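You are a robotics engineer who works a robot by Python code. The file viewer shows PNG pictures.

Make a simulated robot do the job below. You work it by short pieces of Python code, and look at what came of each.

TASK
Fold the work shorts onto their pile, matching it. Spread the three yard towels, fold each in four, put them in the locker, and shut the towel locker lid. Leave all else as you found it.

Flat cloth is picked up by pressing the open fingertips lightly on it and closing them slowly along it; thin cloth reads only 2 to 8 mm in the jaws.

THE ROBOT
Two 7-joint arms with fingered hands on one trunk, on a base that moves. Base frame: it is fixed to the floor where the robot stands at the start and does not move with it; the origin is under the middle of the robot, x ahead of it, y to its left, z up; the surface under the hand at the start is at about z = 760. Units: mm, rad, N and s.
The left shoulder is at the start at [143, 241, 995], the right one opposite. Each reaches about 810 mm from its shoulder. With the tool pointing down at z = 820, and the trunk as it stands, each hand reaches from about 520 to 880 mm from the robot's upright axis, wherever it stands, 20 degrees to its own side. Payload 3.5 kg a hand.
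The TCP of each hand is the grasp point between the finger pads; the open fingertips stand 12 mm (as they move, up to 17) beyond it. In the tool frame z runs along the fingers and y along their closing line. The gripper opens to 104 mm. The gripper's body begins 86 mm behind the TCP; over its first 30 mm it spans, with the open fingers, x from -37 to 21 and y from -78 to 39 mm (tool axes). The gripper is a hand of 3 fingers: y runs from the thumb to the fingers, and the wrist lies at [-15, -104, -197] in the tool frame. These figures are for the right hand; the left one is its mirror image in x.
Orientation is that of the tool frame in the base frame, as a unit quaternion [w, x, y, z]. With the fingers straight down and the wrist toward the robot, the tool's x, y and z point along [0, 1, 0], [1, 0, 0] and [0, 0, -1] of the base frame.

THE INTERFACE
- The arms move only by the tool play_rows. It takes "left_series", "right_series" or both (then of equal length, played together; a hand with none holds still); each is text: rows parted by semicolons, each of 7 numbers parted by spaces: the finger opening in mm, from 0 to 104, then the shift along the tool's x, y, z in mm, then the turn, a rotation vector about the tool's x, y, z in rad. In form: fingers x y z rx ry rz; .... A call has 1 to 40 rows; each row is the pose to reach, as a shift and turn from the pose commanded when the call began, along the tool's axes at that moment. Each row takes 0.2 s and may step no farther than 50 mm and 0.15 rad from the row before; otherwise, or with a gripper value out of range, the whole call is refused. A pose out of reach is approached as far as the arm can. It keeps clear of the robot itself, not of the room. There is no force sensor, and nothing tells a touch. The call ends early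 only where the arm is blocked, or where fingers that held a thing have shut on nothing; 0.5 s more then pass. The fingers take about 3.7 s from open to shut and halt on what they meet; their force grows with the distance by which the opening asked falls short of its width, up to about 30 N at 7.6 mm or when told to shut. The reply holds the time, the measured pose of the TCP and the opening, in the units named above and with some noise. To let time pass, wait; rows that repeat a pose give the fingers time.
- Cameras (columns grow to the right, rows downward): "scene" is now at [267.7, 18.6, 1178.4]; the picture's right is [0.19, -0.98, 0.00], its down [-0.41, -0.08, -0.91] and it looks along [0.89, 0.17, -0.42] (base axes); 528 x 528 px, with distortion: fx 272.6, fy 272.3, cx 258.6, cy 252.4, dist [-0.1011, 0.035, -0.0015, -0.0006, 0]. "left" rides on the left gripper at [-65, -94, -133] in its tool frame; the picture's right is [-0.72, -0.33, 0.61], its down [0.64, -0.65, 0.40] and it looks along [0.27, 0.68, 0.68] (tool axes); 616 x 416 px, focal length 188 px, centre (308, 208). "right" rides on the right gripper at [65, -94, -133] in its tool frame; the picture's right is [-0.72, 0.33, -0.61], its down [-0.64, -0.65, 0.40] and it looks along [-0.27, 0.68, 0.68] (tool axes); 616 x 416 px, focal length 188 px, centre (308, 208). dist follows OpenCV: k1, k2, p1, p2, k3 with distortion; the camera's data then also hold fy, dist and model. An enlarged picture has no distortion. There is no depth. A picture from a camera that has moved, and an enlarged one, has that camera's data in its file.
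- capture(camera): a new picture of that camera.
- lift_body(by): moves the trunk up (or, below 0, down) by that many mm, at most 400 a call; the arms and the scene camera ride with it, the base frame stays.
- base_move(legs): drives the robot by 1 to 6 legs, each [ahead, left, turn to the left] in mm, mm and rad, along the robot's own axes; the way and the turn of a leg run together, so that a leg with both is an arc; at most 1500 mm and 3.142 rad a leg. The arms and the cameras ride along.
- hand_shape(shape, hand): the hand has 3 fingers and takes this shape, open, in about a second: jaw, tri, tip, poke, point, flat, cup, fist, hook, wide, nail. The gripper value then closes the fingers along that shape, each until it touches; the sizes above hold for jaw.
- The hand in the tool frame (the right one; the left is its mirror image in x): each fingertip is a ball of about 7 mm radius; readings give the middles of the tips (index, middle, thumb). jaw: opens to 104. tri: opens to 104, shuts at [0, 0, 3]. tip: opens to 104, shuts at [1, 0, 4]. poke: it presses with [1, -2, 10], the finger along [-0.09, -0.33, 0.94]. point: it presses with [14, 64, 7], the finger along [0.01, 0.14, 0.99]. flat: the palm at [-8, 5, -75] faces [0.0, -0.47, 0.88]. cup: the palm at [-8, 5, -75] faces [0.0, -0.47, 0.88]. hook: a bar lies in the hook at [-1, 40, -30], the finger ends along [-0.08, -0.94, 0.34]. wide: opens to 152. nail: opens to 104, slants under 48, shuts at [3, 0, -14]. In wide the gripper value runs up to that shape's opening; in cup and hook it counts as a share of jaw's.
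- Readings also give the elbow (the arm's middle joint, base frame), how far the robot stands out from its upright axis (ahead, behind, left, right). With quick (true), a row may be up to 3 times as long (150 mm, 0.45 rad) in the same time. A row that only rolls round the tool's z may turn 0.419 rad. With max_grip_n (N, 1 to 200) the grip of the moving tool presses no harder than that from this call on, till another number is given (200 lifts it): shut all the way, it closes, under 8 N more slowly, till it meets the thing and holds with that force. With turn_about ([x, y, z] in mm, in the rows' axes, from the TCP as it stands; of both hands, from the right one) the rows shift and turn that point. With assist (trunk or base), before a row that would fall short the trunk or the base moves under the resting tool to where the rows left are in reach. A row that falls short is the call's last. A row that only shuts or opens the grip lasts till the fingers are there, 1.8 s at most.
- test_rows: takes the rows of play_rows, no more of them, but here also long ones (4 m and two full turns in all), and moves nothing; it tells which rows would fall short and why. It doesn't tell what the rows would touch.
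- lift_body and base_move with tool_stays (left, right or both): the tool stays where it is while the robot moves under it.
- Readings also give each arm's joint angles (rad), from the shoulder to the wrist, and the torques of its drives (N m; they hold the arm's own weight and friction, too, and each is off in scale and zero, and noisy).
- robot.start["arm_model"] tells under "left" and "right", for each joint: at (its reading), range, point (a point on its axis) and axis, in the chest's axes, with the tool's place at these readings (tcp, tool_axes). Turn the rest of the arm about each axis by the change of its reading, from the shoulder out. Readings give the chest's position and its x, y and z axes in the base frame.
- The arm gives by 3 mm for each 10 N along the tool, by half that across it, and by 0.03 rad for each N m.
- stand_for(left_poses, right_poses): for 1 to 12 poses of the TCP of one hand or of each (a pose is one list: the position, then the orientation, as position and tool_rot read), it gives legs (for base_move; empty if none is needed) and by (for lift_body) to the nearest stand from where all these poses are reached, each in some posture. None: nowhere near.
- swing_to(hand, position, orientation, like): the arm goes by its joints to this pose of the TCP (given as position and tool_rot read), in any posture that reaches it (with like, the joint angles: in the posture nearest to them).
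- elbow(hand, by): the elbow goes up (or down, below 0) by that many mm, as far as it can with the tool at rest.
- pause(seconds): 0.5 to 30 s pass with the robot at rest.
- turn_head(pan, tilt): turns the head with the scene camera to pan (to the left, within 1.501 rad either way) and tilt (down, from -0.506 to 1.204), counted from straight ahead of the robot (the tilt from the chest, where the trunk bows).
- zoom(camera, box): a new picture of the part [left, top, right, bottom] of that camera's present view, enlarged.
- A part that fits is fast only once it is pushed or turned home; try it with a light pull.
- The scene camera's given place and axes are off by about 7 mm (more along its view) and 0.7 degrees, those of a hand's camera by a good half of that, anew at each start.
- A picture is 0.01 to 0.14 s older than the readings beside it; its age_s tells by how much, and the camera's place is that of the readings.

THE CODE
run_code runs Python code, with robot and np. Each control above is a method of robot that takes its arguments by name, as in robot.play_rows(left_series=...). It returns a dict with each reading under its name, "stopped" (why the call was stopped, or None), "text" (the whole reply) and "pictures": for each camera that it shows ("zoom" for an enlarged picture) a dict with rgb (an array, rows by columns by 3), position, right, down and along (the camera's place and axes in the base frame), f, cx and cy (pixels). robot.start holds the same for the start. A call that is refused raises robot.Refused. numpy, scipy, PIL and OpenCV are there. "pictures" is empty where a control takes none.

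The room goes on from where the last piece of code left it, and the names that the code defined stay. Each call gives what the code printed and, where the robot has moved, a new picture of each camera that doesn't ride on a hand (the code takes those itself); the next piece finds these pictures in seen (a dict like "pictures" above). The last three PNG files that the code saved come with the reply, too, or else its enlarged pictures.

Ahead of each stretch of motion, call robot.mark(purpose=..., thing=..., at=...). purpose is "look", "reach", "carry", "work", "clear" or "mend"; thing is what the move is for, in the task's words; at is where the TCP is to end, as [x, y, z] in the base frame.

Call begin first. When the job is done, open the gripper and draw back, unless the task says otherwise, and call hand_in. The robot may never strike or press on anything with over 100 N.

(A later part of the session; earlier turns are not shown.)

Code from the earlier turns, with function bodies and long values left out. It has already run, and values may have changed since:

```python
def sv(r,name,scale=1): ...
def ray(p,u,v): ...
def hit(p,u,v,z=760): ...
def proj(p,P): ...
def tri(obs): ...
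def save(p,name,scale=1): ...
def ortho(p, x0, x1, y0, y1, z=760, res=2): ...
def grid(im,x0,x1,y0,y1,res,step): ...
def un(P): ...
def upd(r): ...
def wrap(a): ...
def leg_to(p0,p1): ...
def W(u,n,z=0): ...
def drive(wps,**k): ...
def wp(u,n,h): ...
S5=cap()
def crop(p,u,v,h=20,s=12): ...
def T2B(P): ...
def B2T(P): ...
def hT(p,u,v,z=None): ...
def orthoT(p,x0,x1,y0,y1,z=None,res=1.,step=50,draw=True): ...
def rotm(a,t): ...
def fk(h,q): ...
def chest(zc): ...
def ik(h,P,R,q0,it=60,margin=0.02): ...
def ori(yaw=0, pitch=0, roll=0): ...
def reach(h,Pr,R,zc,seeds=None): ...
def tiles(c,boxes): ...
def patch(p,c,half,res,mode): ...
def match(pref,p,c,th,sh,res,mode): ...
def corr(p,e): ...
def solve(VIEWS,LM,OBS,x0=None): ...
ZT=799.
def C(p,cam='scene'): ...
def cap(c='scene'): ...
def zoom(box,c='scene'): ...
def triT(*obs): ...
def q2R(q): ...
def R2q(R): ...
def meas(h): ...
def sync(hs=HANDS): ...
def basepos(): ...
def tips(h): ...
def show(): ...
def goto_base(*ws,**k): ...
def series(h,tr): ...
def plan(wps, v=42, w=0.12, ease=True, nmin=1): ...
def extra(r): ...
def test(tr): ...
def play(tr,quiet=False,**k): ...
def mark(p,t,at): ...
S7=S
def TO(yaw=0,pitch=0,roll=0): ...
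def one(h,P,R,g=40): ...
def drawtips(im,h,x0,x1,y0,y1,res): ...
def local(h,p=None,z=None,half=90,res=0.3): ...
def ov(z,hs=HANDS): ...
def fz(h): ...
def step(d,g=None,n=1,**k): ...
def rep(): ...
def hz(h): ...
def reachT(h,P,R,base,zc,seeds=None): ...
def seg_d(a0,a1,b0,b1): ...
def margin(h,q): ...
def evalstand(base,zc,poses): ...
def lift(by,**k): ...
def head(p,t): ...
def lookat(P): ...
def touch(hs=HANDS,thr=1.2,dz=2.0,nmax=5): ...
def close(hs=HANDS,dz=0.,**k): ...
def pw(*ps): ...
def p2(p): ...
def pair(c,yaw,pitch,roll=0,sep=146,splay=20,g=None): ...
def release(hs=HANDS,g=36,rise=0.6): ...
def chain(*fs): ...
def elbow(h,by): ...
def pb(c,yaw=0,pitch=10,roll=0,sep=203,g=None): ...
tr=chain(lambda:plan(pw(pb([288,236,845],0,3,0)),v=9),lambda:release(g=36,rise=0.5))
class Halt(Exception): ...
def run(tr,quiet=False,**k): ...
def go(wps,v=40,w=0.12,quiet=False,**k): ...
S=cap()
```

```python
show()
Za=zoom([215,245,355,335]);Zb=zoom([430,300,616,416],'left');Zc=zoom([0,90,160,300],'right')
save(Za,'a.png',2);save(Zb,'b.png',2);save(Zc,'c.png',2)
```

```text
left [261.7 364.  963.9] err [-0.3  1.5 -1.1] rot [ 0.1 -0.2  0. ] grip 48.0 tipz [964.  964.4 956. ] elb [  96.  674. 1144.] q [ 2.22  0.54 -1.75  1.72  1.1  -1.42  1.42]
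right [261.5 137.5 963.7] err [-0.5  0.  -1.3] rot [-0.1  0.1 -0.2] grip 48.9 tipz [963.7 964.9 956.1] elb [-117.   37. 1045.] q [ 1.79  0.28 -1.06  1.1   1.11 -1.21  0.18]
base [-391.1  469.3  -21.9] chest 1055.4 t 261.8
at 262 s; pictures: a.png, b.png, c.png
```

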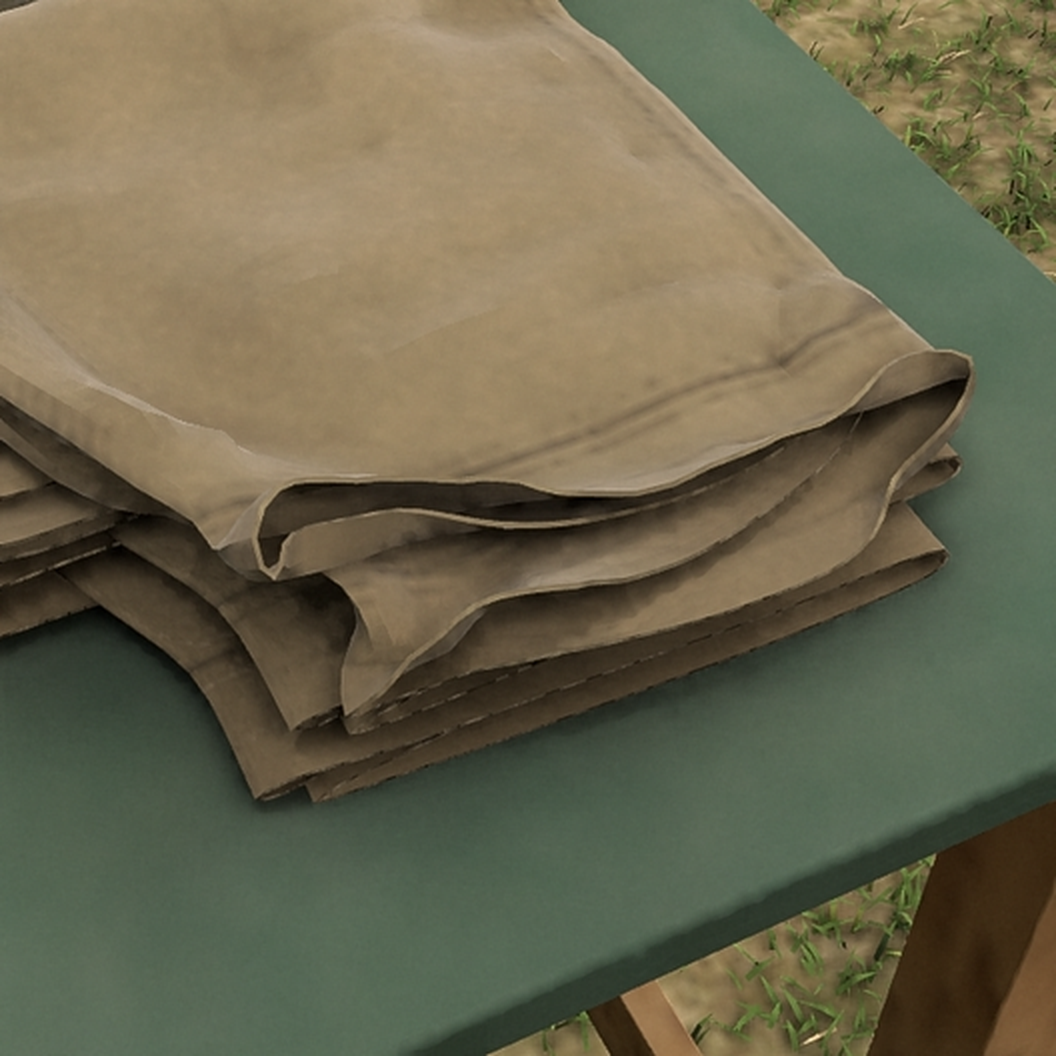

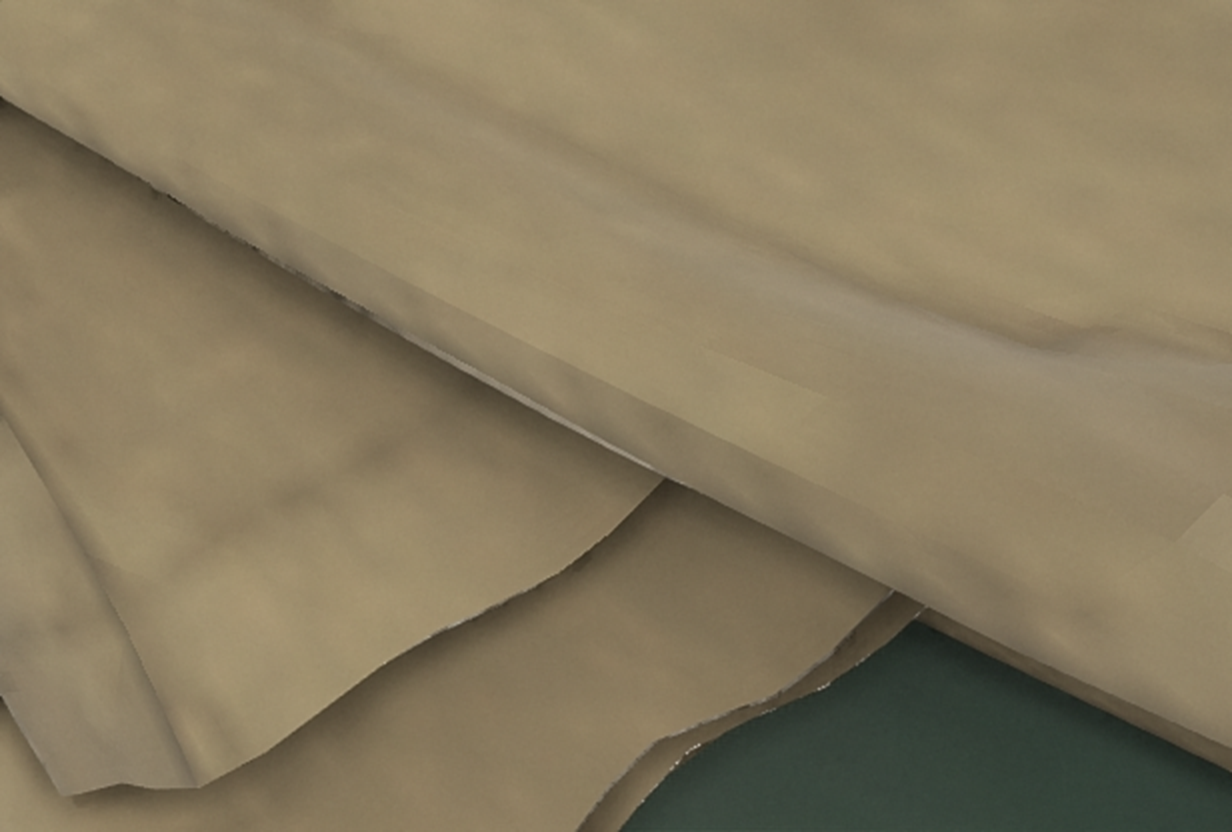

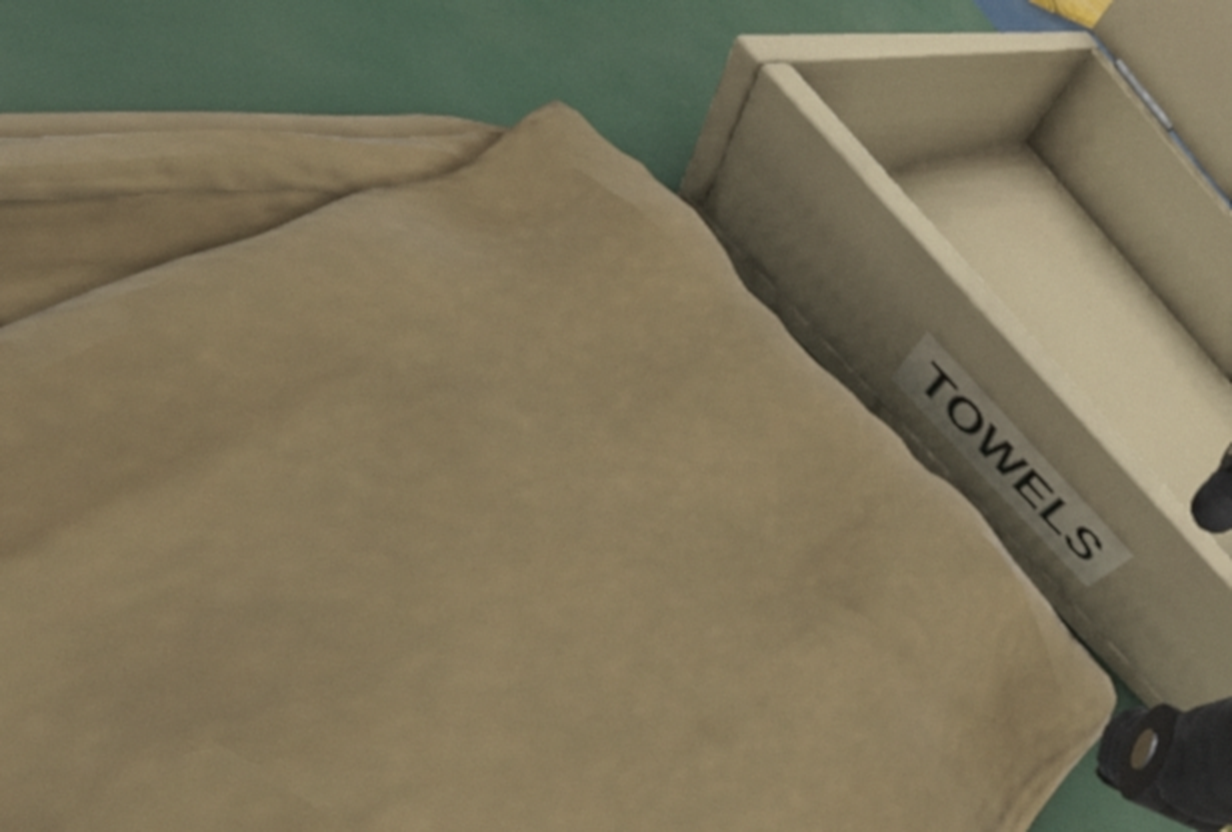

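```python
mark('work','the work shorts',[82,192,838])
go({'left':[([110,215,915],TO(-72,0),100),([84,192,885],TO(-86,0),104)]},v=30,w=0.14,quiet=True)
sync(['left'])
go({'left':[([82,192,839],)]},v=13)
mark('clear','the work shorts',[150,330,980])
go({'left':[([82,195,890],),([170,360,985],TO(-25,5),60)]},v=36,w=0.14)
save(zoom([140,170,400,430]),'a.png',2)
```

```text
left [ 82.2 191.7 840.1] err [ 0.2 -0.3  1.1] rot [-0.2  0.1  0.1] grip 99.9 tipz [837.1 836.6 838.5] elb [ 103.  576. 1060.] q [ 1.9   0.23 -1.67  1.58  1.43 -0.86  0.3 ]
right [261.3 137.6 963.4] err [-0.7  0.1 -1.6] rot [-0.1  0.1 -0.2] grip 49.2 tipz [963.4 964.6 955.8] elb [-117.   36. 1047.] q [ 1.8   0.28 -1.09  1.1   1.13 -1.2   0.19]
base [-391.1  469.3  -21.9] chest 1054.8 t 266.3
left [170.5 360.7 984.4] err [ 0.5  0.7 -0.6] rot [0.  0.3 0.2] grip 54.9 tipz [982.8 982.7 978.4] elb [  83.  698. 1168.] q [ 2.34  0.6  -1.71  1.98  1.28 -1.4   1.35]
right [261.4 137.1 963.4] err [-0.6 -0.4 -1.6] rot [-0.   0.2 -0.1] grip 49.2 tipz [963.4 964.6 955.8] elb [-117.   36. 1047.] q [ 1.8   0.28 -1.09  1.1   1.13 -1.2   0.19]
base [-391.1  469.3  -21.9] chest 1054.8 t 269.0
at 269 s; pictures: scene, a.png
```

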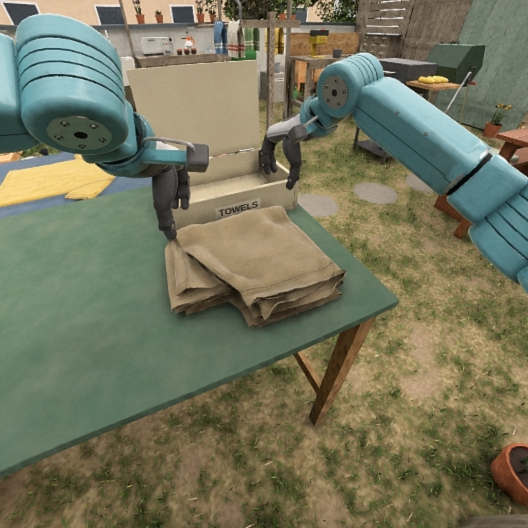

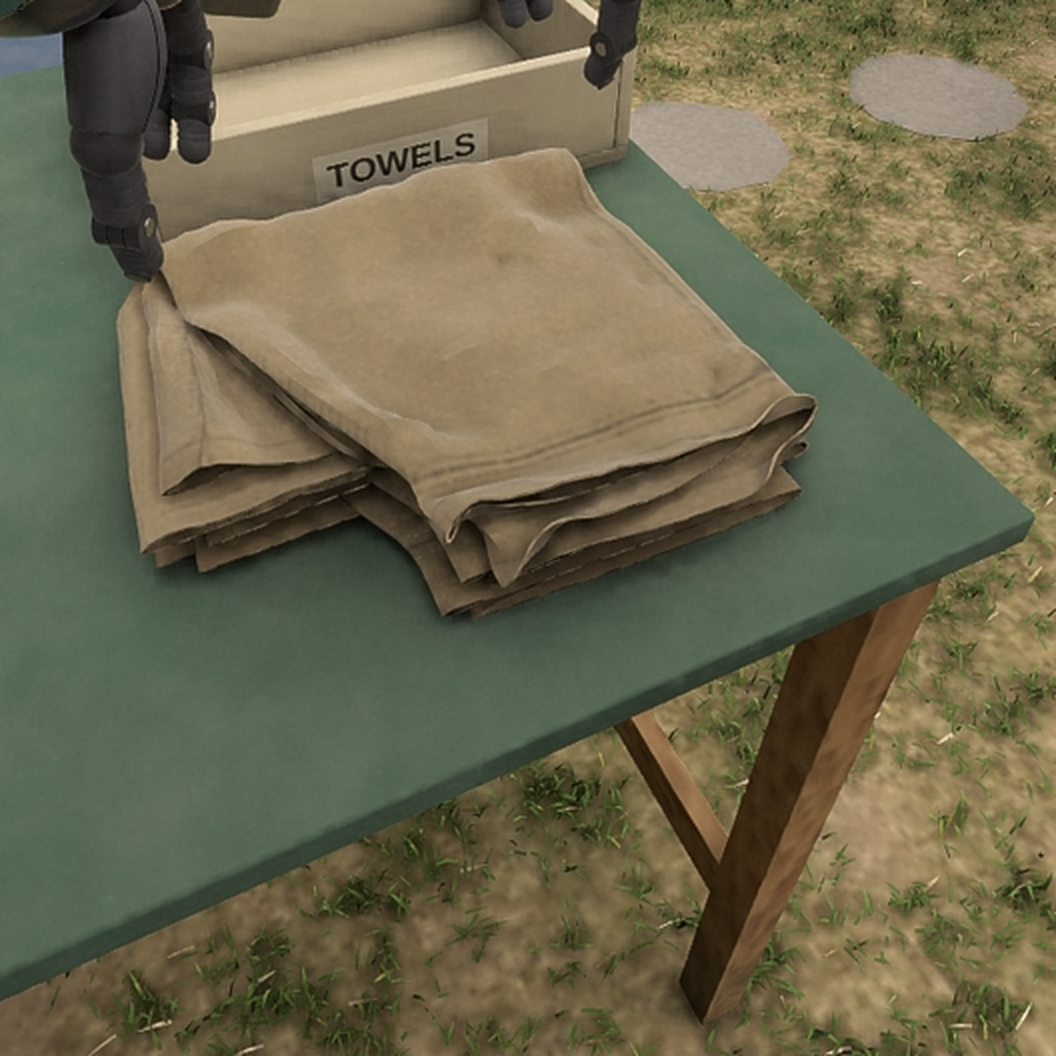

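```python
S5c=C(S5)
X,e=tri([(S5c,134,116.5),(S7,94,118.5)]);wb=B2T(X);print('bench far corner',wb,e)
print([hT(S5c,u,v,wb[2]).round() for u,v in [(0,288),(60,205)]], hT(S5c,103,434,0),hT(S5c,117,462,0))
mark('reach','the pink yard towel',[140,1050,1000])
lift(90)
goto_base((-400,720,-5),(-400,960,8));head(0.15,0.8);show()
S=cap();save(S,'a.png',2)
```

```text
bench far corner [1156.123 1380.587  857.05 ] [array([ 0.1, -0.4]), array([-0.1,  0.6])]
[array([ -99., 1393.,  857.]), array([ 271., 1401.,  857.])] [-285.884 1427.853    0.   ] [-392.86  1332.638    0.   ]
[[-67.52 242.52   0.3 ]
 [  6.3  240.43   0.23]]
[1890.3, 676.6, -1.867] want [1886.442  671.761   -1.873]
left [ 138.8 1152.2 1074.1] err [0.2 0.2 0. ] rot [0. 0. 0.] grip 59.7 tipz [1072.4 1073.2 1069. ] elb [ -98. 1376. 1149.] q [ 1.74  0.51 -1.14  1.84  0.97 -1.73  1.08]
right [ 329.9 1005.  1053.5] err [ 0.1  0.5 -0.1] rot [0. 0. 0.] grip 49.2 tipz [1053.5 1054.6 1045.9] elb [  16.  782. 1125.] q [ 1.62  0.05 -0.66  0.78  0.82 -1.27 -0.1 ]
base [-406.   961.9    8.3] chest 1144.9 t 275.3
at 275 s; pictures: scene, a.png
```

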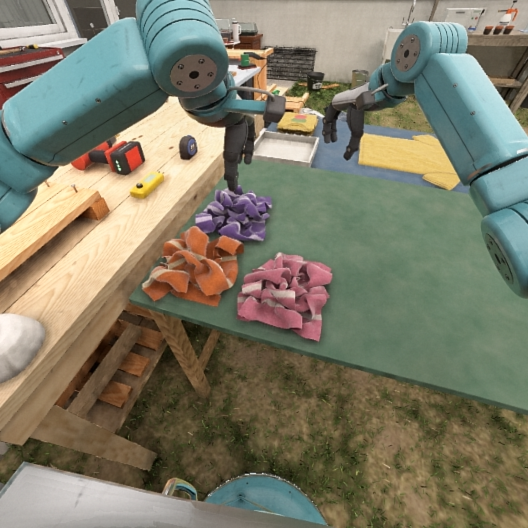

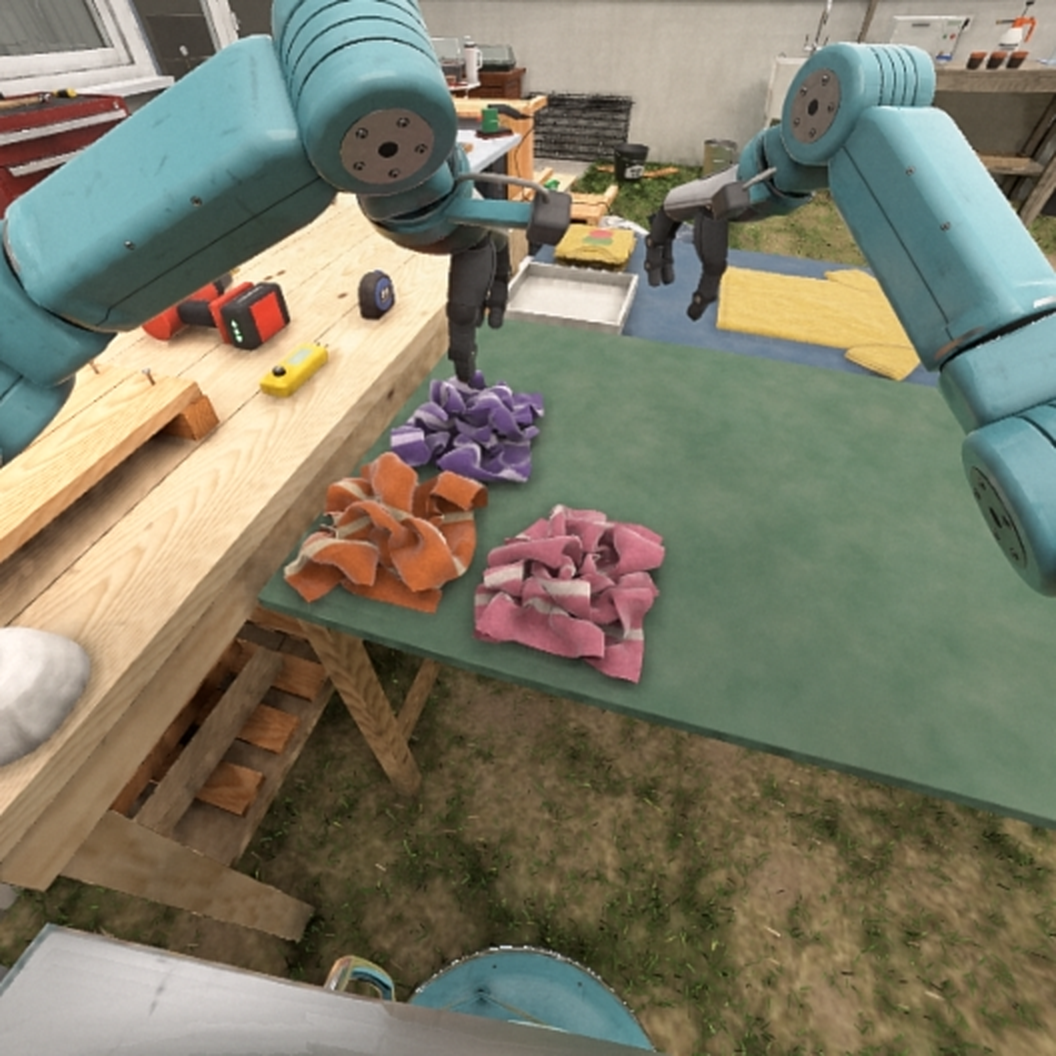

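```python
def zoomat(P,half,c='scene',base=None):
    p=base or cap(c)
    pts=proj(p,T2B([[P[0]+a*half,P[1]+b*half,P[2]+d] for a in(-1,1) for b in(-1,1) for d in (-10,30)]))
    H,Wd=p['rgb'].shape[:2];lo=np.nanmin(pts,0);hi=np.nanmax(pts,0)
    box=[max(0,lo[0]),max(0,lo[1]),min(Wd,hi[0]),min(H,hi[1])]
    if box[2]-box[0]<15 or box[3]-box[1]<15: return None
    return zoom(box,c)
Pk=[135,1050,ZT+15]
Za=zoomat(Pk,110);Zb=zoomat(Pk,110,'left');Zc=zoomat(Pk,110,'right')
save(Za,'a.png',2)
if Zb: save(Zb,'b.png',2)
if Zc: save(Zc,'c.png',2)
```

```text
at 275 s; pictures: a.png, b.png, c.png
```

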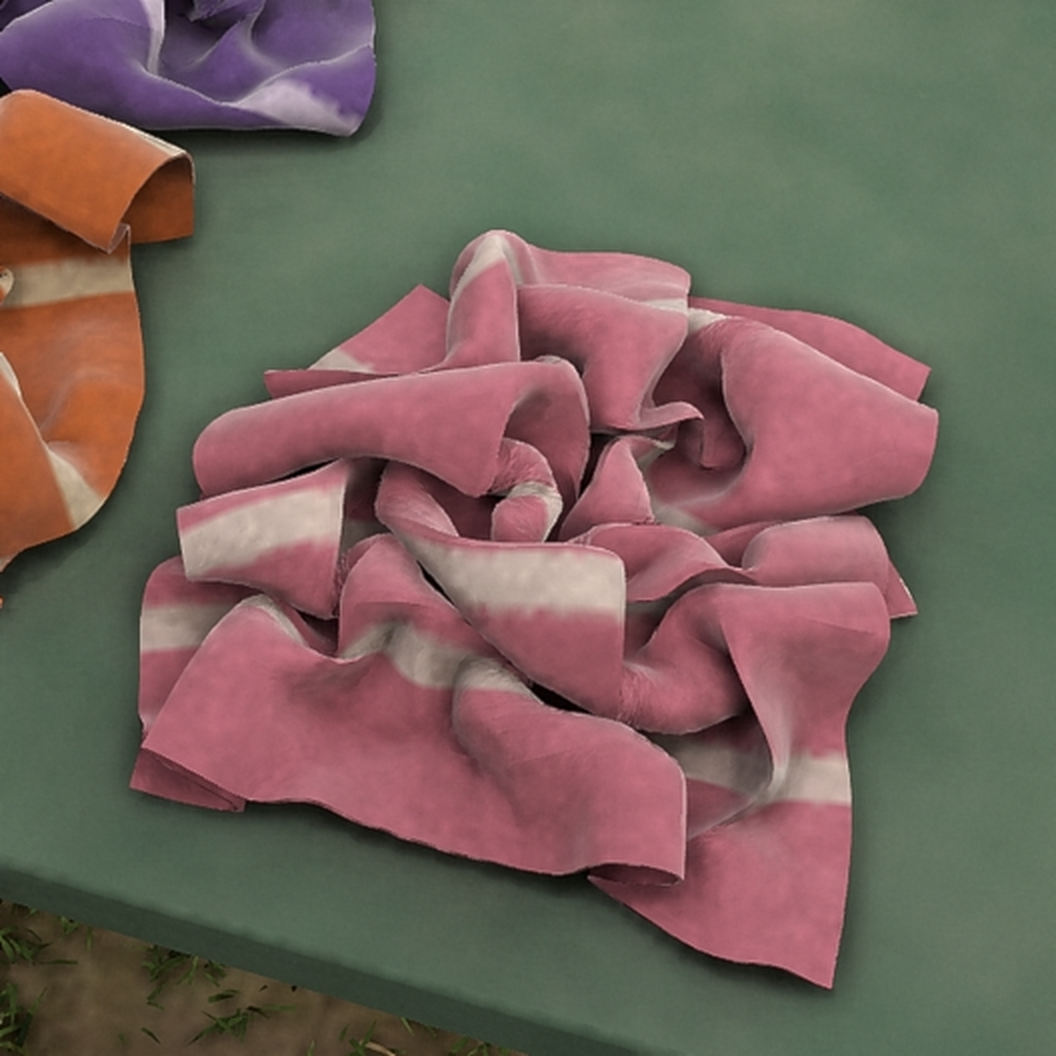

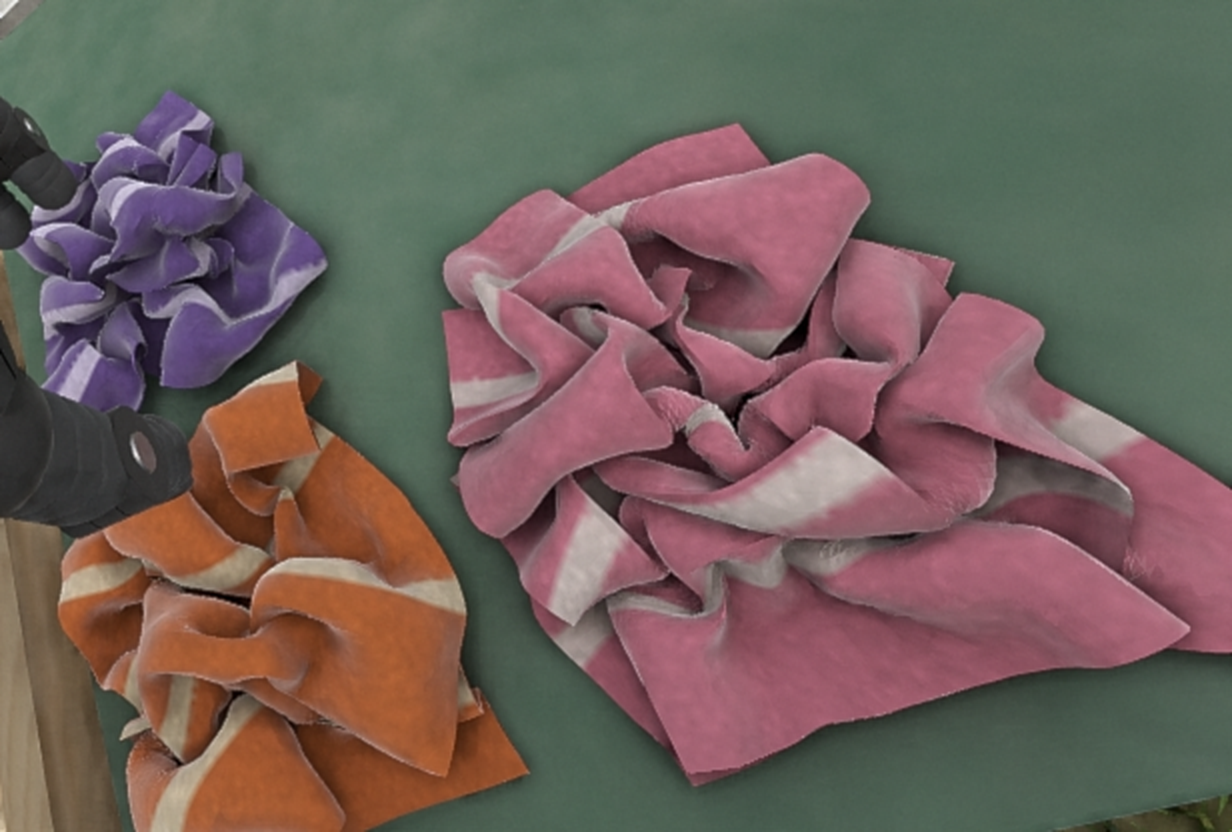

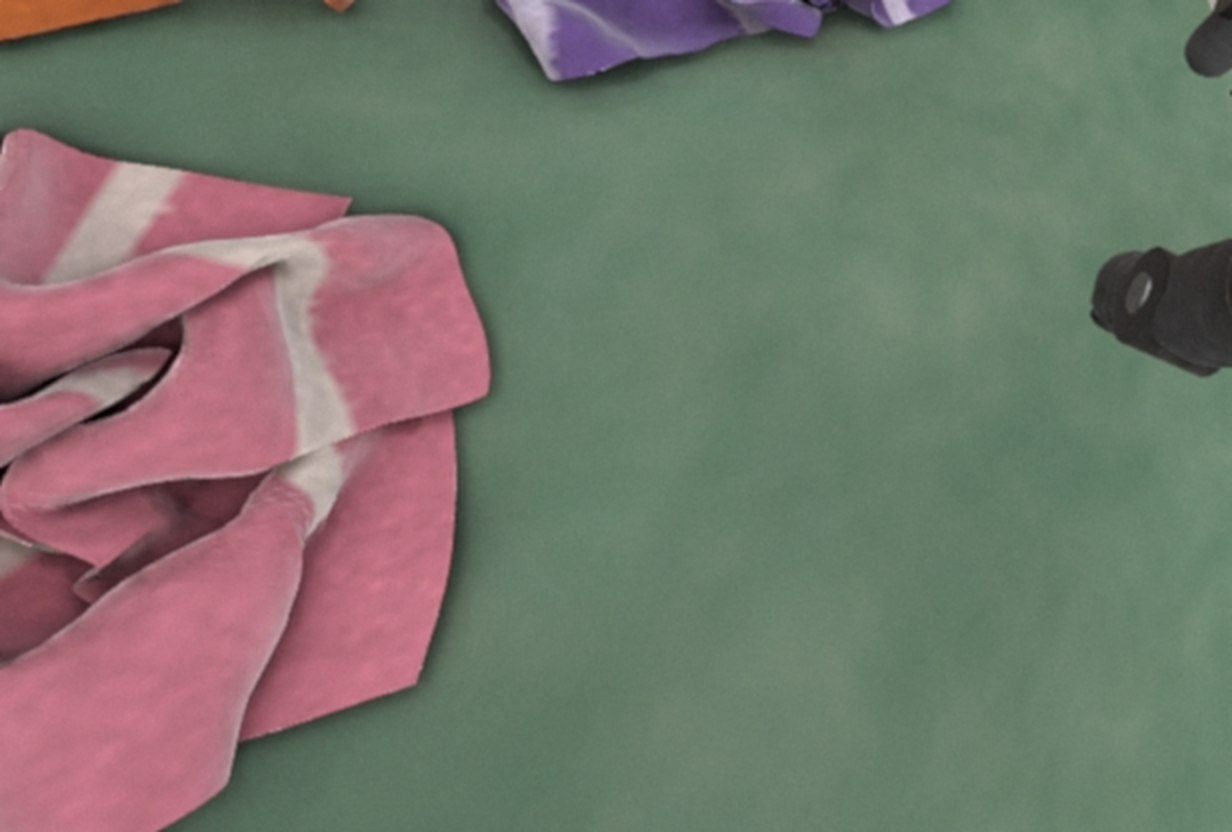

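```python
print('FR',triT((Za,930,370),(Zb,738,124),(Zc,417,684)))
print('FL',triT((Za,420,285),(Zb,443,310),(Zc,351,198)))
print('NR',hT(Za,416,494,803),'NL',triT((Za,130,788),(Zb,697,785)))
print('fold tip',triT((Za,937,412),(Zb,820,154)))
save(np.hstack([orthoT(Za,0,270,920,1180,z=804,res=0.4,step=20),orthoT(Zb,0,270,920,1180,z=804,res=0.4,step=20)]),'a.png')
```

```text
FR (array([215.4, 960.6, 801.3]), array([-0.6,  0.5,  0.7, -0.8,  0.2, -1.1]))
FL (array([ 209.9, 1109.1,  797.8]), array([-0.5, -0.8, -0.5,  0.3, -0.3,  1.6]))
NR [ 21.609 960.76  803.   ] NL (array([  26.8, 1132.7,  797.4]), array([ 0.6,  0.1, -0.4,  0.2]))
fold tip (array([179.7, 959.3, 824.8]), array([-1.2,  0.4,  0.5, -0.8]))
at 275 s; pictures: a.png
```

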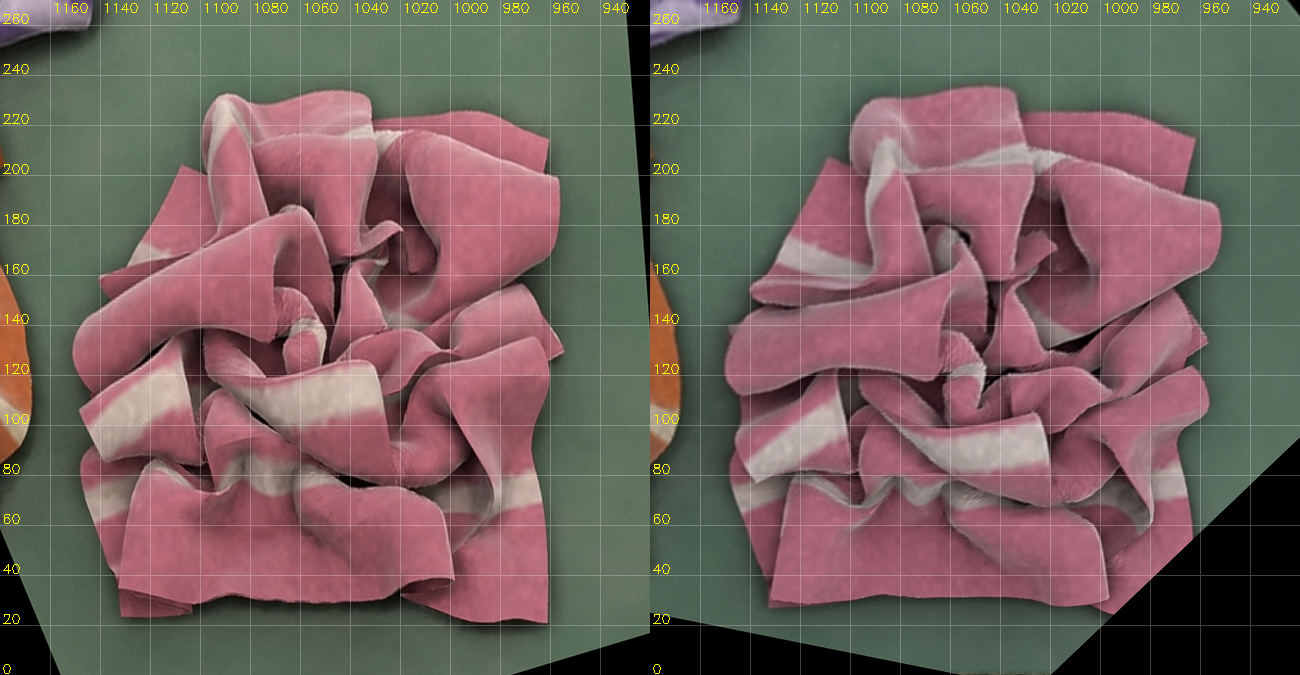

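```python
G=[{'left':([38,973,812],TO(65)),'right':([209,973,812],TO(72))}]
for b in [(-350,620,38),(-340,680,32),(-360,720,28)]: print(b,evalstand(b,1145,G))
mark('reach','the pink yard towel',[209,973,845])
goto_base((-345,660,34));head(0,0.78)
go({'left':[([38,973,900],TO(55,0),36),([38,973,846],TO(65,0),30)],'right':[([215,975,900],TO(70,0),34),([209,973,846],TO(72,0),30)]},v=32)
sync()
save(np.hstack([local('left',z=804,half=70,res=0.25),local('right',z=804,half=70,res=0.25)]),'a.png')
save(np.hstack([cap('left')['rgb'],cap('right')['rgb']]),'b.png')
```

```text
(-350, 620, 38) ['0.22,e1.7/0.74,e1.2 d209']
(-340, 680, 32) ['0.06,e1.9/0.77,e1.3 d210']
(-360, 720, 28) ['0.02,e1.8/0.77,e1.3 d206']
[[ -52.51 -306.09    0.45]]
[1591.4, 745.5, -1.417] want [1591.701  750.2     -1.419]
left [ 37.5 972.6 846. ] err [-0.5 -0.4  0. ] rot [-0.1  0.2 -0.1] grip 31.2 tipz [842.4 842.1 843.2] elb [-189. 1106. 1072.] q [ 1.53  0.23 -1.66  1.83  0.78 -1.84  2.09]
right [208.7 973.1 846.1] err [-0.3  0.1  0.1] rot [-0.1 -0.1 -0. ] grip 30.0 tipz [842.2 842.5 843.3] elb [ 97. 614. 977.] q [ 1.1   0.21 -0.78  1.31  0.73 -1.24  0.04]
base [-340.4  661.3   34.1] chest 1145.0 t 281.2
at 281 s; pictures: scene, a.png, b.png
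```

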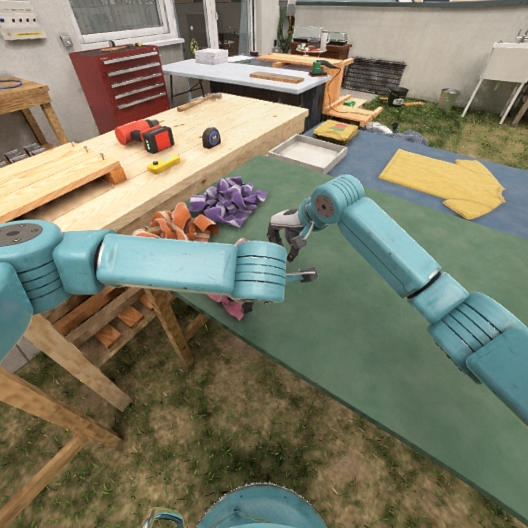

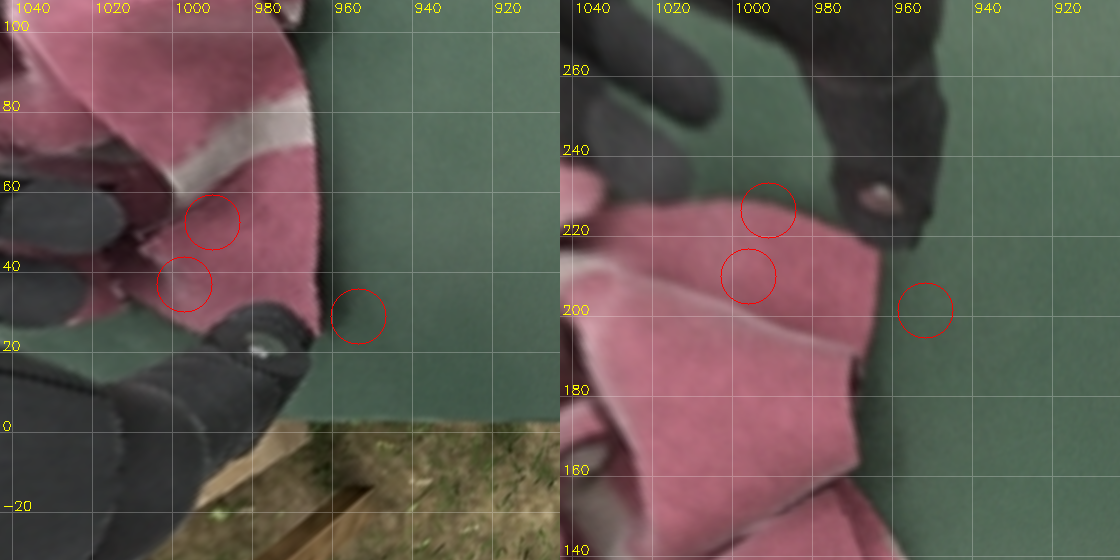

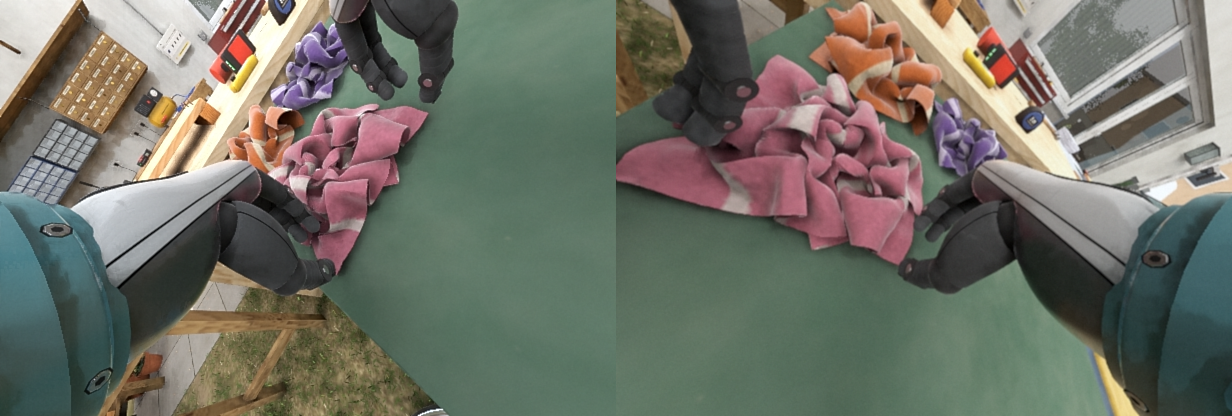

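```python
import inspect
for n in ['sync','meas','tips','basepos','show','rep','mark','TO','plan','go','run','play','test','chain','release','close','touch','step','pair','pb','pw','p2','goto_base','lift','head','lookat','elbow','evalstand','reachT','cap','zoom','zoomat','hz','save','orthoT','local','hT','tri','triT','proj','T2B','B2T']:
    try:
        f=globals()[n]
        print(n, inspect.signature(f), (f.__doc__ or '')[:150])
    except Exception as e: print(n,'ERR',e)
show()
p=cap('scene'); save(p['rgb'],'s.png',2)
```

```text
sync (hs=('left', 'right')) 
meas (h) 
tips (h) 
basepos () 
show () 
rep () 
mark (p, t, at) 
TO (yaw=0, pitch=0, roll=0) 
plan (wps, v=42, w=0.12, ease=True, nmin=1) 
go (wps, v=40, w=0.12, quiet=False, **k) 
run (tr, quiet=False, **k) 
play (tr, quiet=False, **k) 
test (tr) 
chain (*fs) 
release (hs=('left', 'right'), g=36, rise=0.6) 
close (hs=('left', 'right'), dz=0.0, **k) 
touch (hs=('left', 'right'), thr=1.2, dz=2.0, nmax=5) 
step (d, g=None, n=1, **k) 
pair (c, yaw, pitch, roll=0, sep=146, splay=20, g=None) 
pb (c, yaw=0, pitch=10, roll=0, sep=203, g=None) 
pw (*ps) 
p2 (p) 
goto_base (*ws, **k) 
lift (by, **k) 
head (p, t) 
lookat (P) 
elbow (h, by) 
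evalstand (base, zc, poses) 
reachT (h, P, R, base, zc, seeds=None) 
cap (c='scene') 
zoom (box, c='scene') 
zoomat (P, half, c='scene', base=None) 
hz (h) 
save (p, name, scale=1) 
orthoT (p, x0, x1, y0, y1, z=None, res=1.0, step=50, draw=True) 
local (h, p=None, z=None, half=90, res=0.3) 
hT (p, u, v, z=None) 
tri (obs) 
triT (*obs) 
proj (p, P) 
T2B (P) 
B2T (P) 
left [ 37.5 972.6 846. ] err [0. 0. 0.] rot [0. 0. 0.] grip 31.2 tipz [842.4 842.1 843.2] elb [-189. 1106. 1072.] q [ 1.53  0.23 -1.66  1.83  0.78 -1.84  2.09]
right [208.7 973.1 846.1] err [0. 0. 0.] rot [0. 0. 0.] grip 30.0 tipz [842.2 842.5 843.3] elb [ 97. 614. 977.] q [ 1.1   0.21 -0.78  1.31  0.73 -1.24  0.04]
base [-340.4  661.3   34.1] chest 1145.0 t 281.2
at 281 s; pictures: s.png
```

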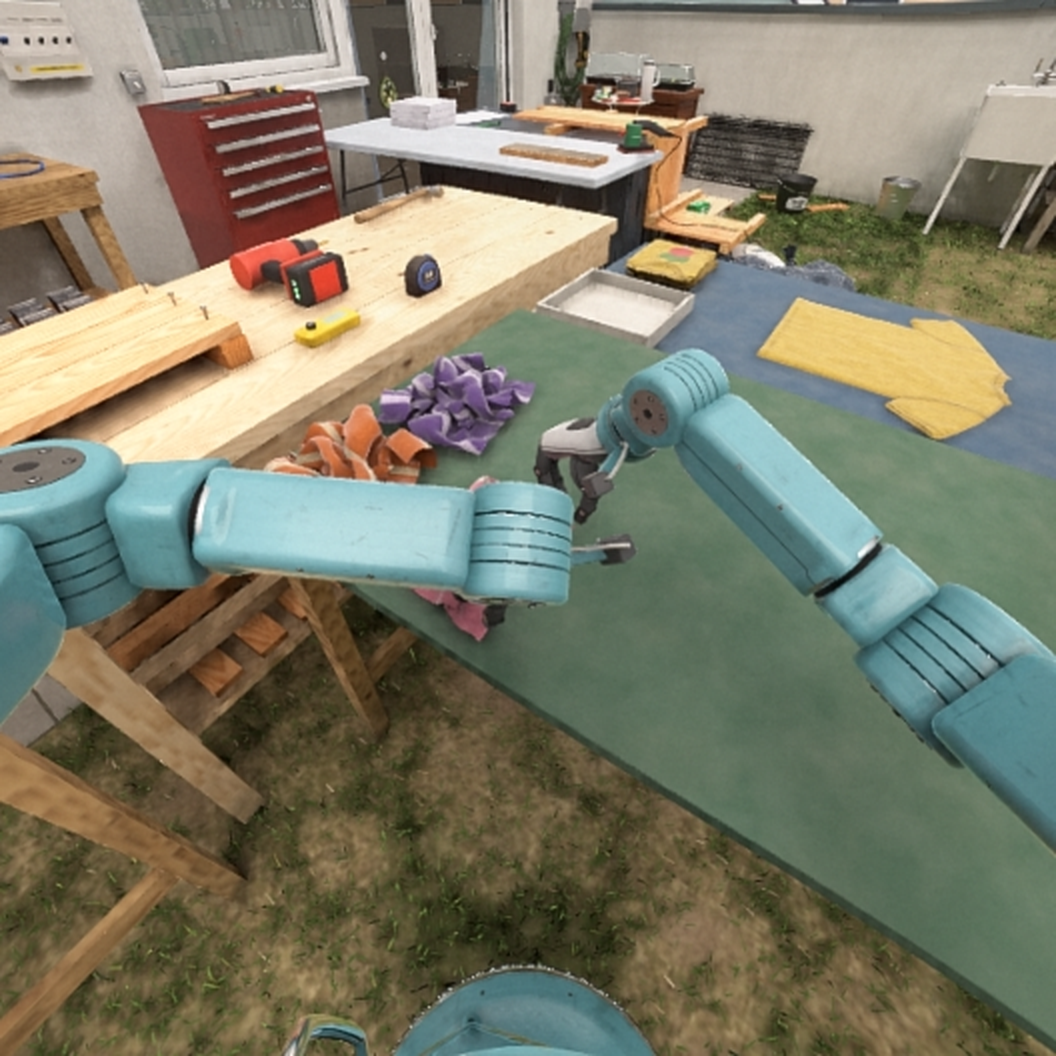

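```python
pl=cap('left'); pr=cap('right')
save(pl['rgb'],'l.png',2); save(pr['rgb'],'r.png',2)
```

```text
at 281 s; pictures: l.png, r.png
```

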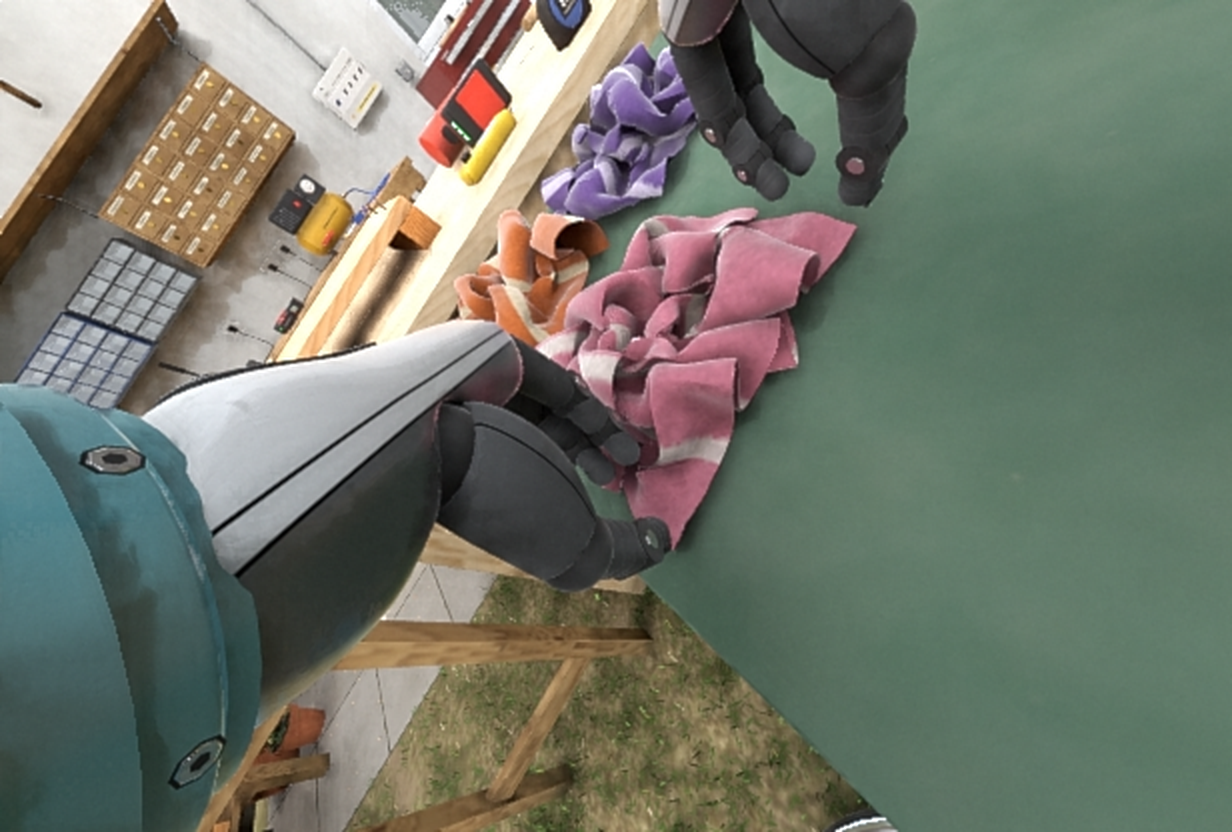

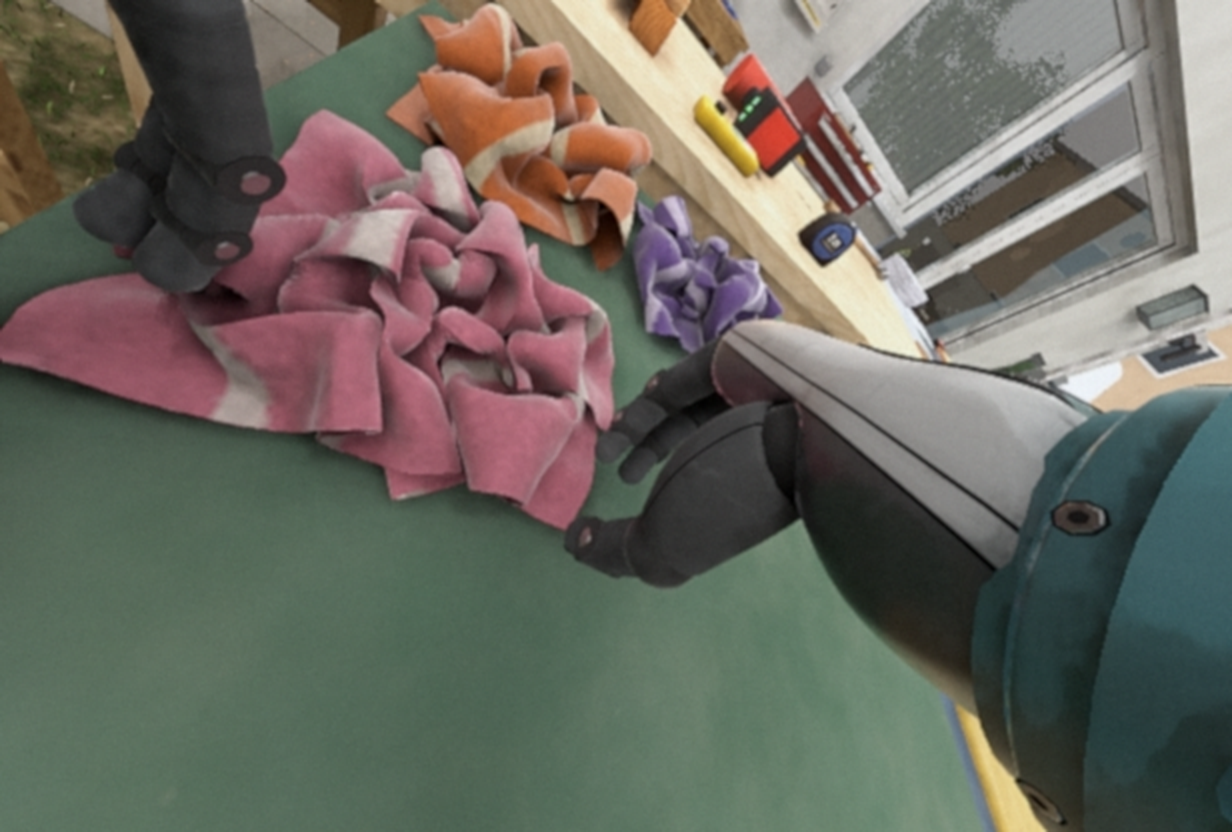

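```python
a=local('left',pl); b=local('right',pr)
save(np.hstack([a,b]),'loc.png')
```

```text
at 281 s; pictures: loc.png
```

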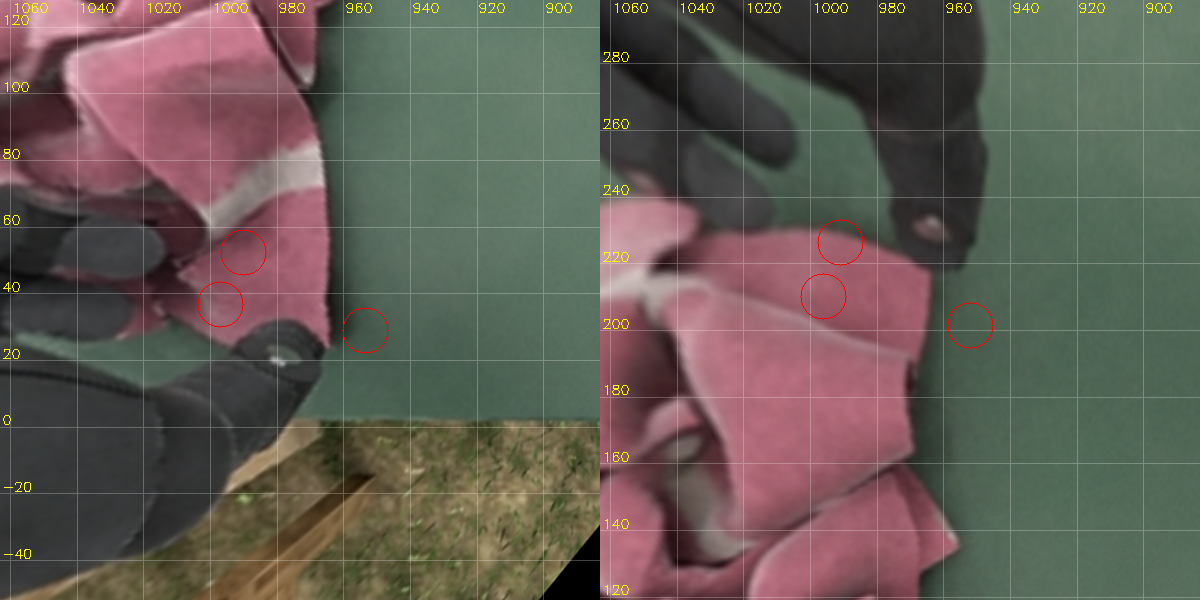

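```python
mark('reach','pink yard towel',(39,975,809.5))
go({'left':[((39.5,974.5,809.5),None,30)],'right':[((208,974.5,809.5),None,30)]},v=25)
close()
pl=cap('left'); pr=cap('right')
save(pl['rgb'],'l.png',2); save(pr['rgb'],'r.png',2)
```

```text
left [ 40.1 975.3 812.1] err [0.6 0.8 2.6] rot [ 0.3 -0.3 -0. ] grip 31.2 tipz [808.7 808.3 808.9] elb [-191. 1102. 1058.] q [ 1.49  0.23 -1.72  1.78  0.72 -1.77  2.11]
right [208.3 974.6 812.2] err [0.3 0.1 2.7] rot [ 0.3 -0.1  0. ] grip 30.6 tipz [808.2 809.2 809.3] elb [ 89. 613. 964.] q [ 1.06  0.2  -0.79  1.26  0.7  -1.16  0.01]
base [-340.4  661.3   34.1] chest 1144.6 t 282.5
left [ 40.3 974.4 812.2] err [ 0.8 -0.1  2.7] rot [ 0.1 -0.2 -0.1] grip 4.5 tipz [808.4 809.2 813.2] elb [-190. 1102. 1057.] q [ 1.49  0.23 -1.72  1.78  0.72 -1.77  2.11]
right [208.3 974.1 811.7] err [ 0.3 -0.4  2.2] rot [0.2 0.  0. ] grip 4.8 tipz [808.9 808.7 814. ] elb [ 89. 613. 964.] q [ 1.06  0.2  -0.79  1.26  0.7  -1.16  0.01]
base [-340.4  661.3   34.1] chest 1144.5 t 284.6
at 285 s; pictures: scene, l.png, r.png
```

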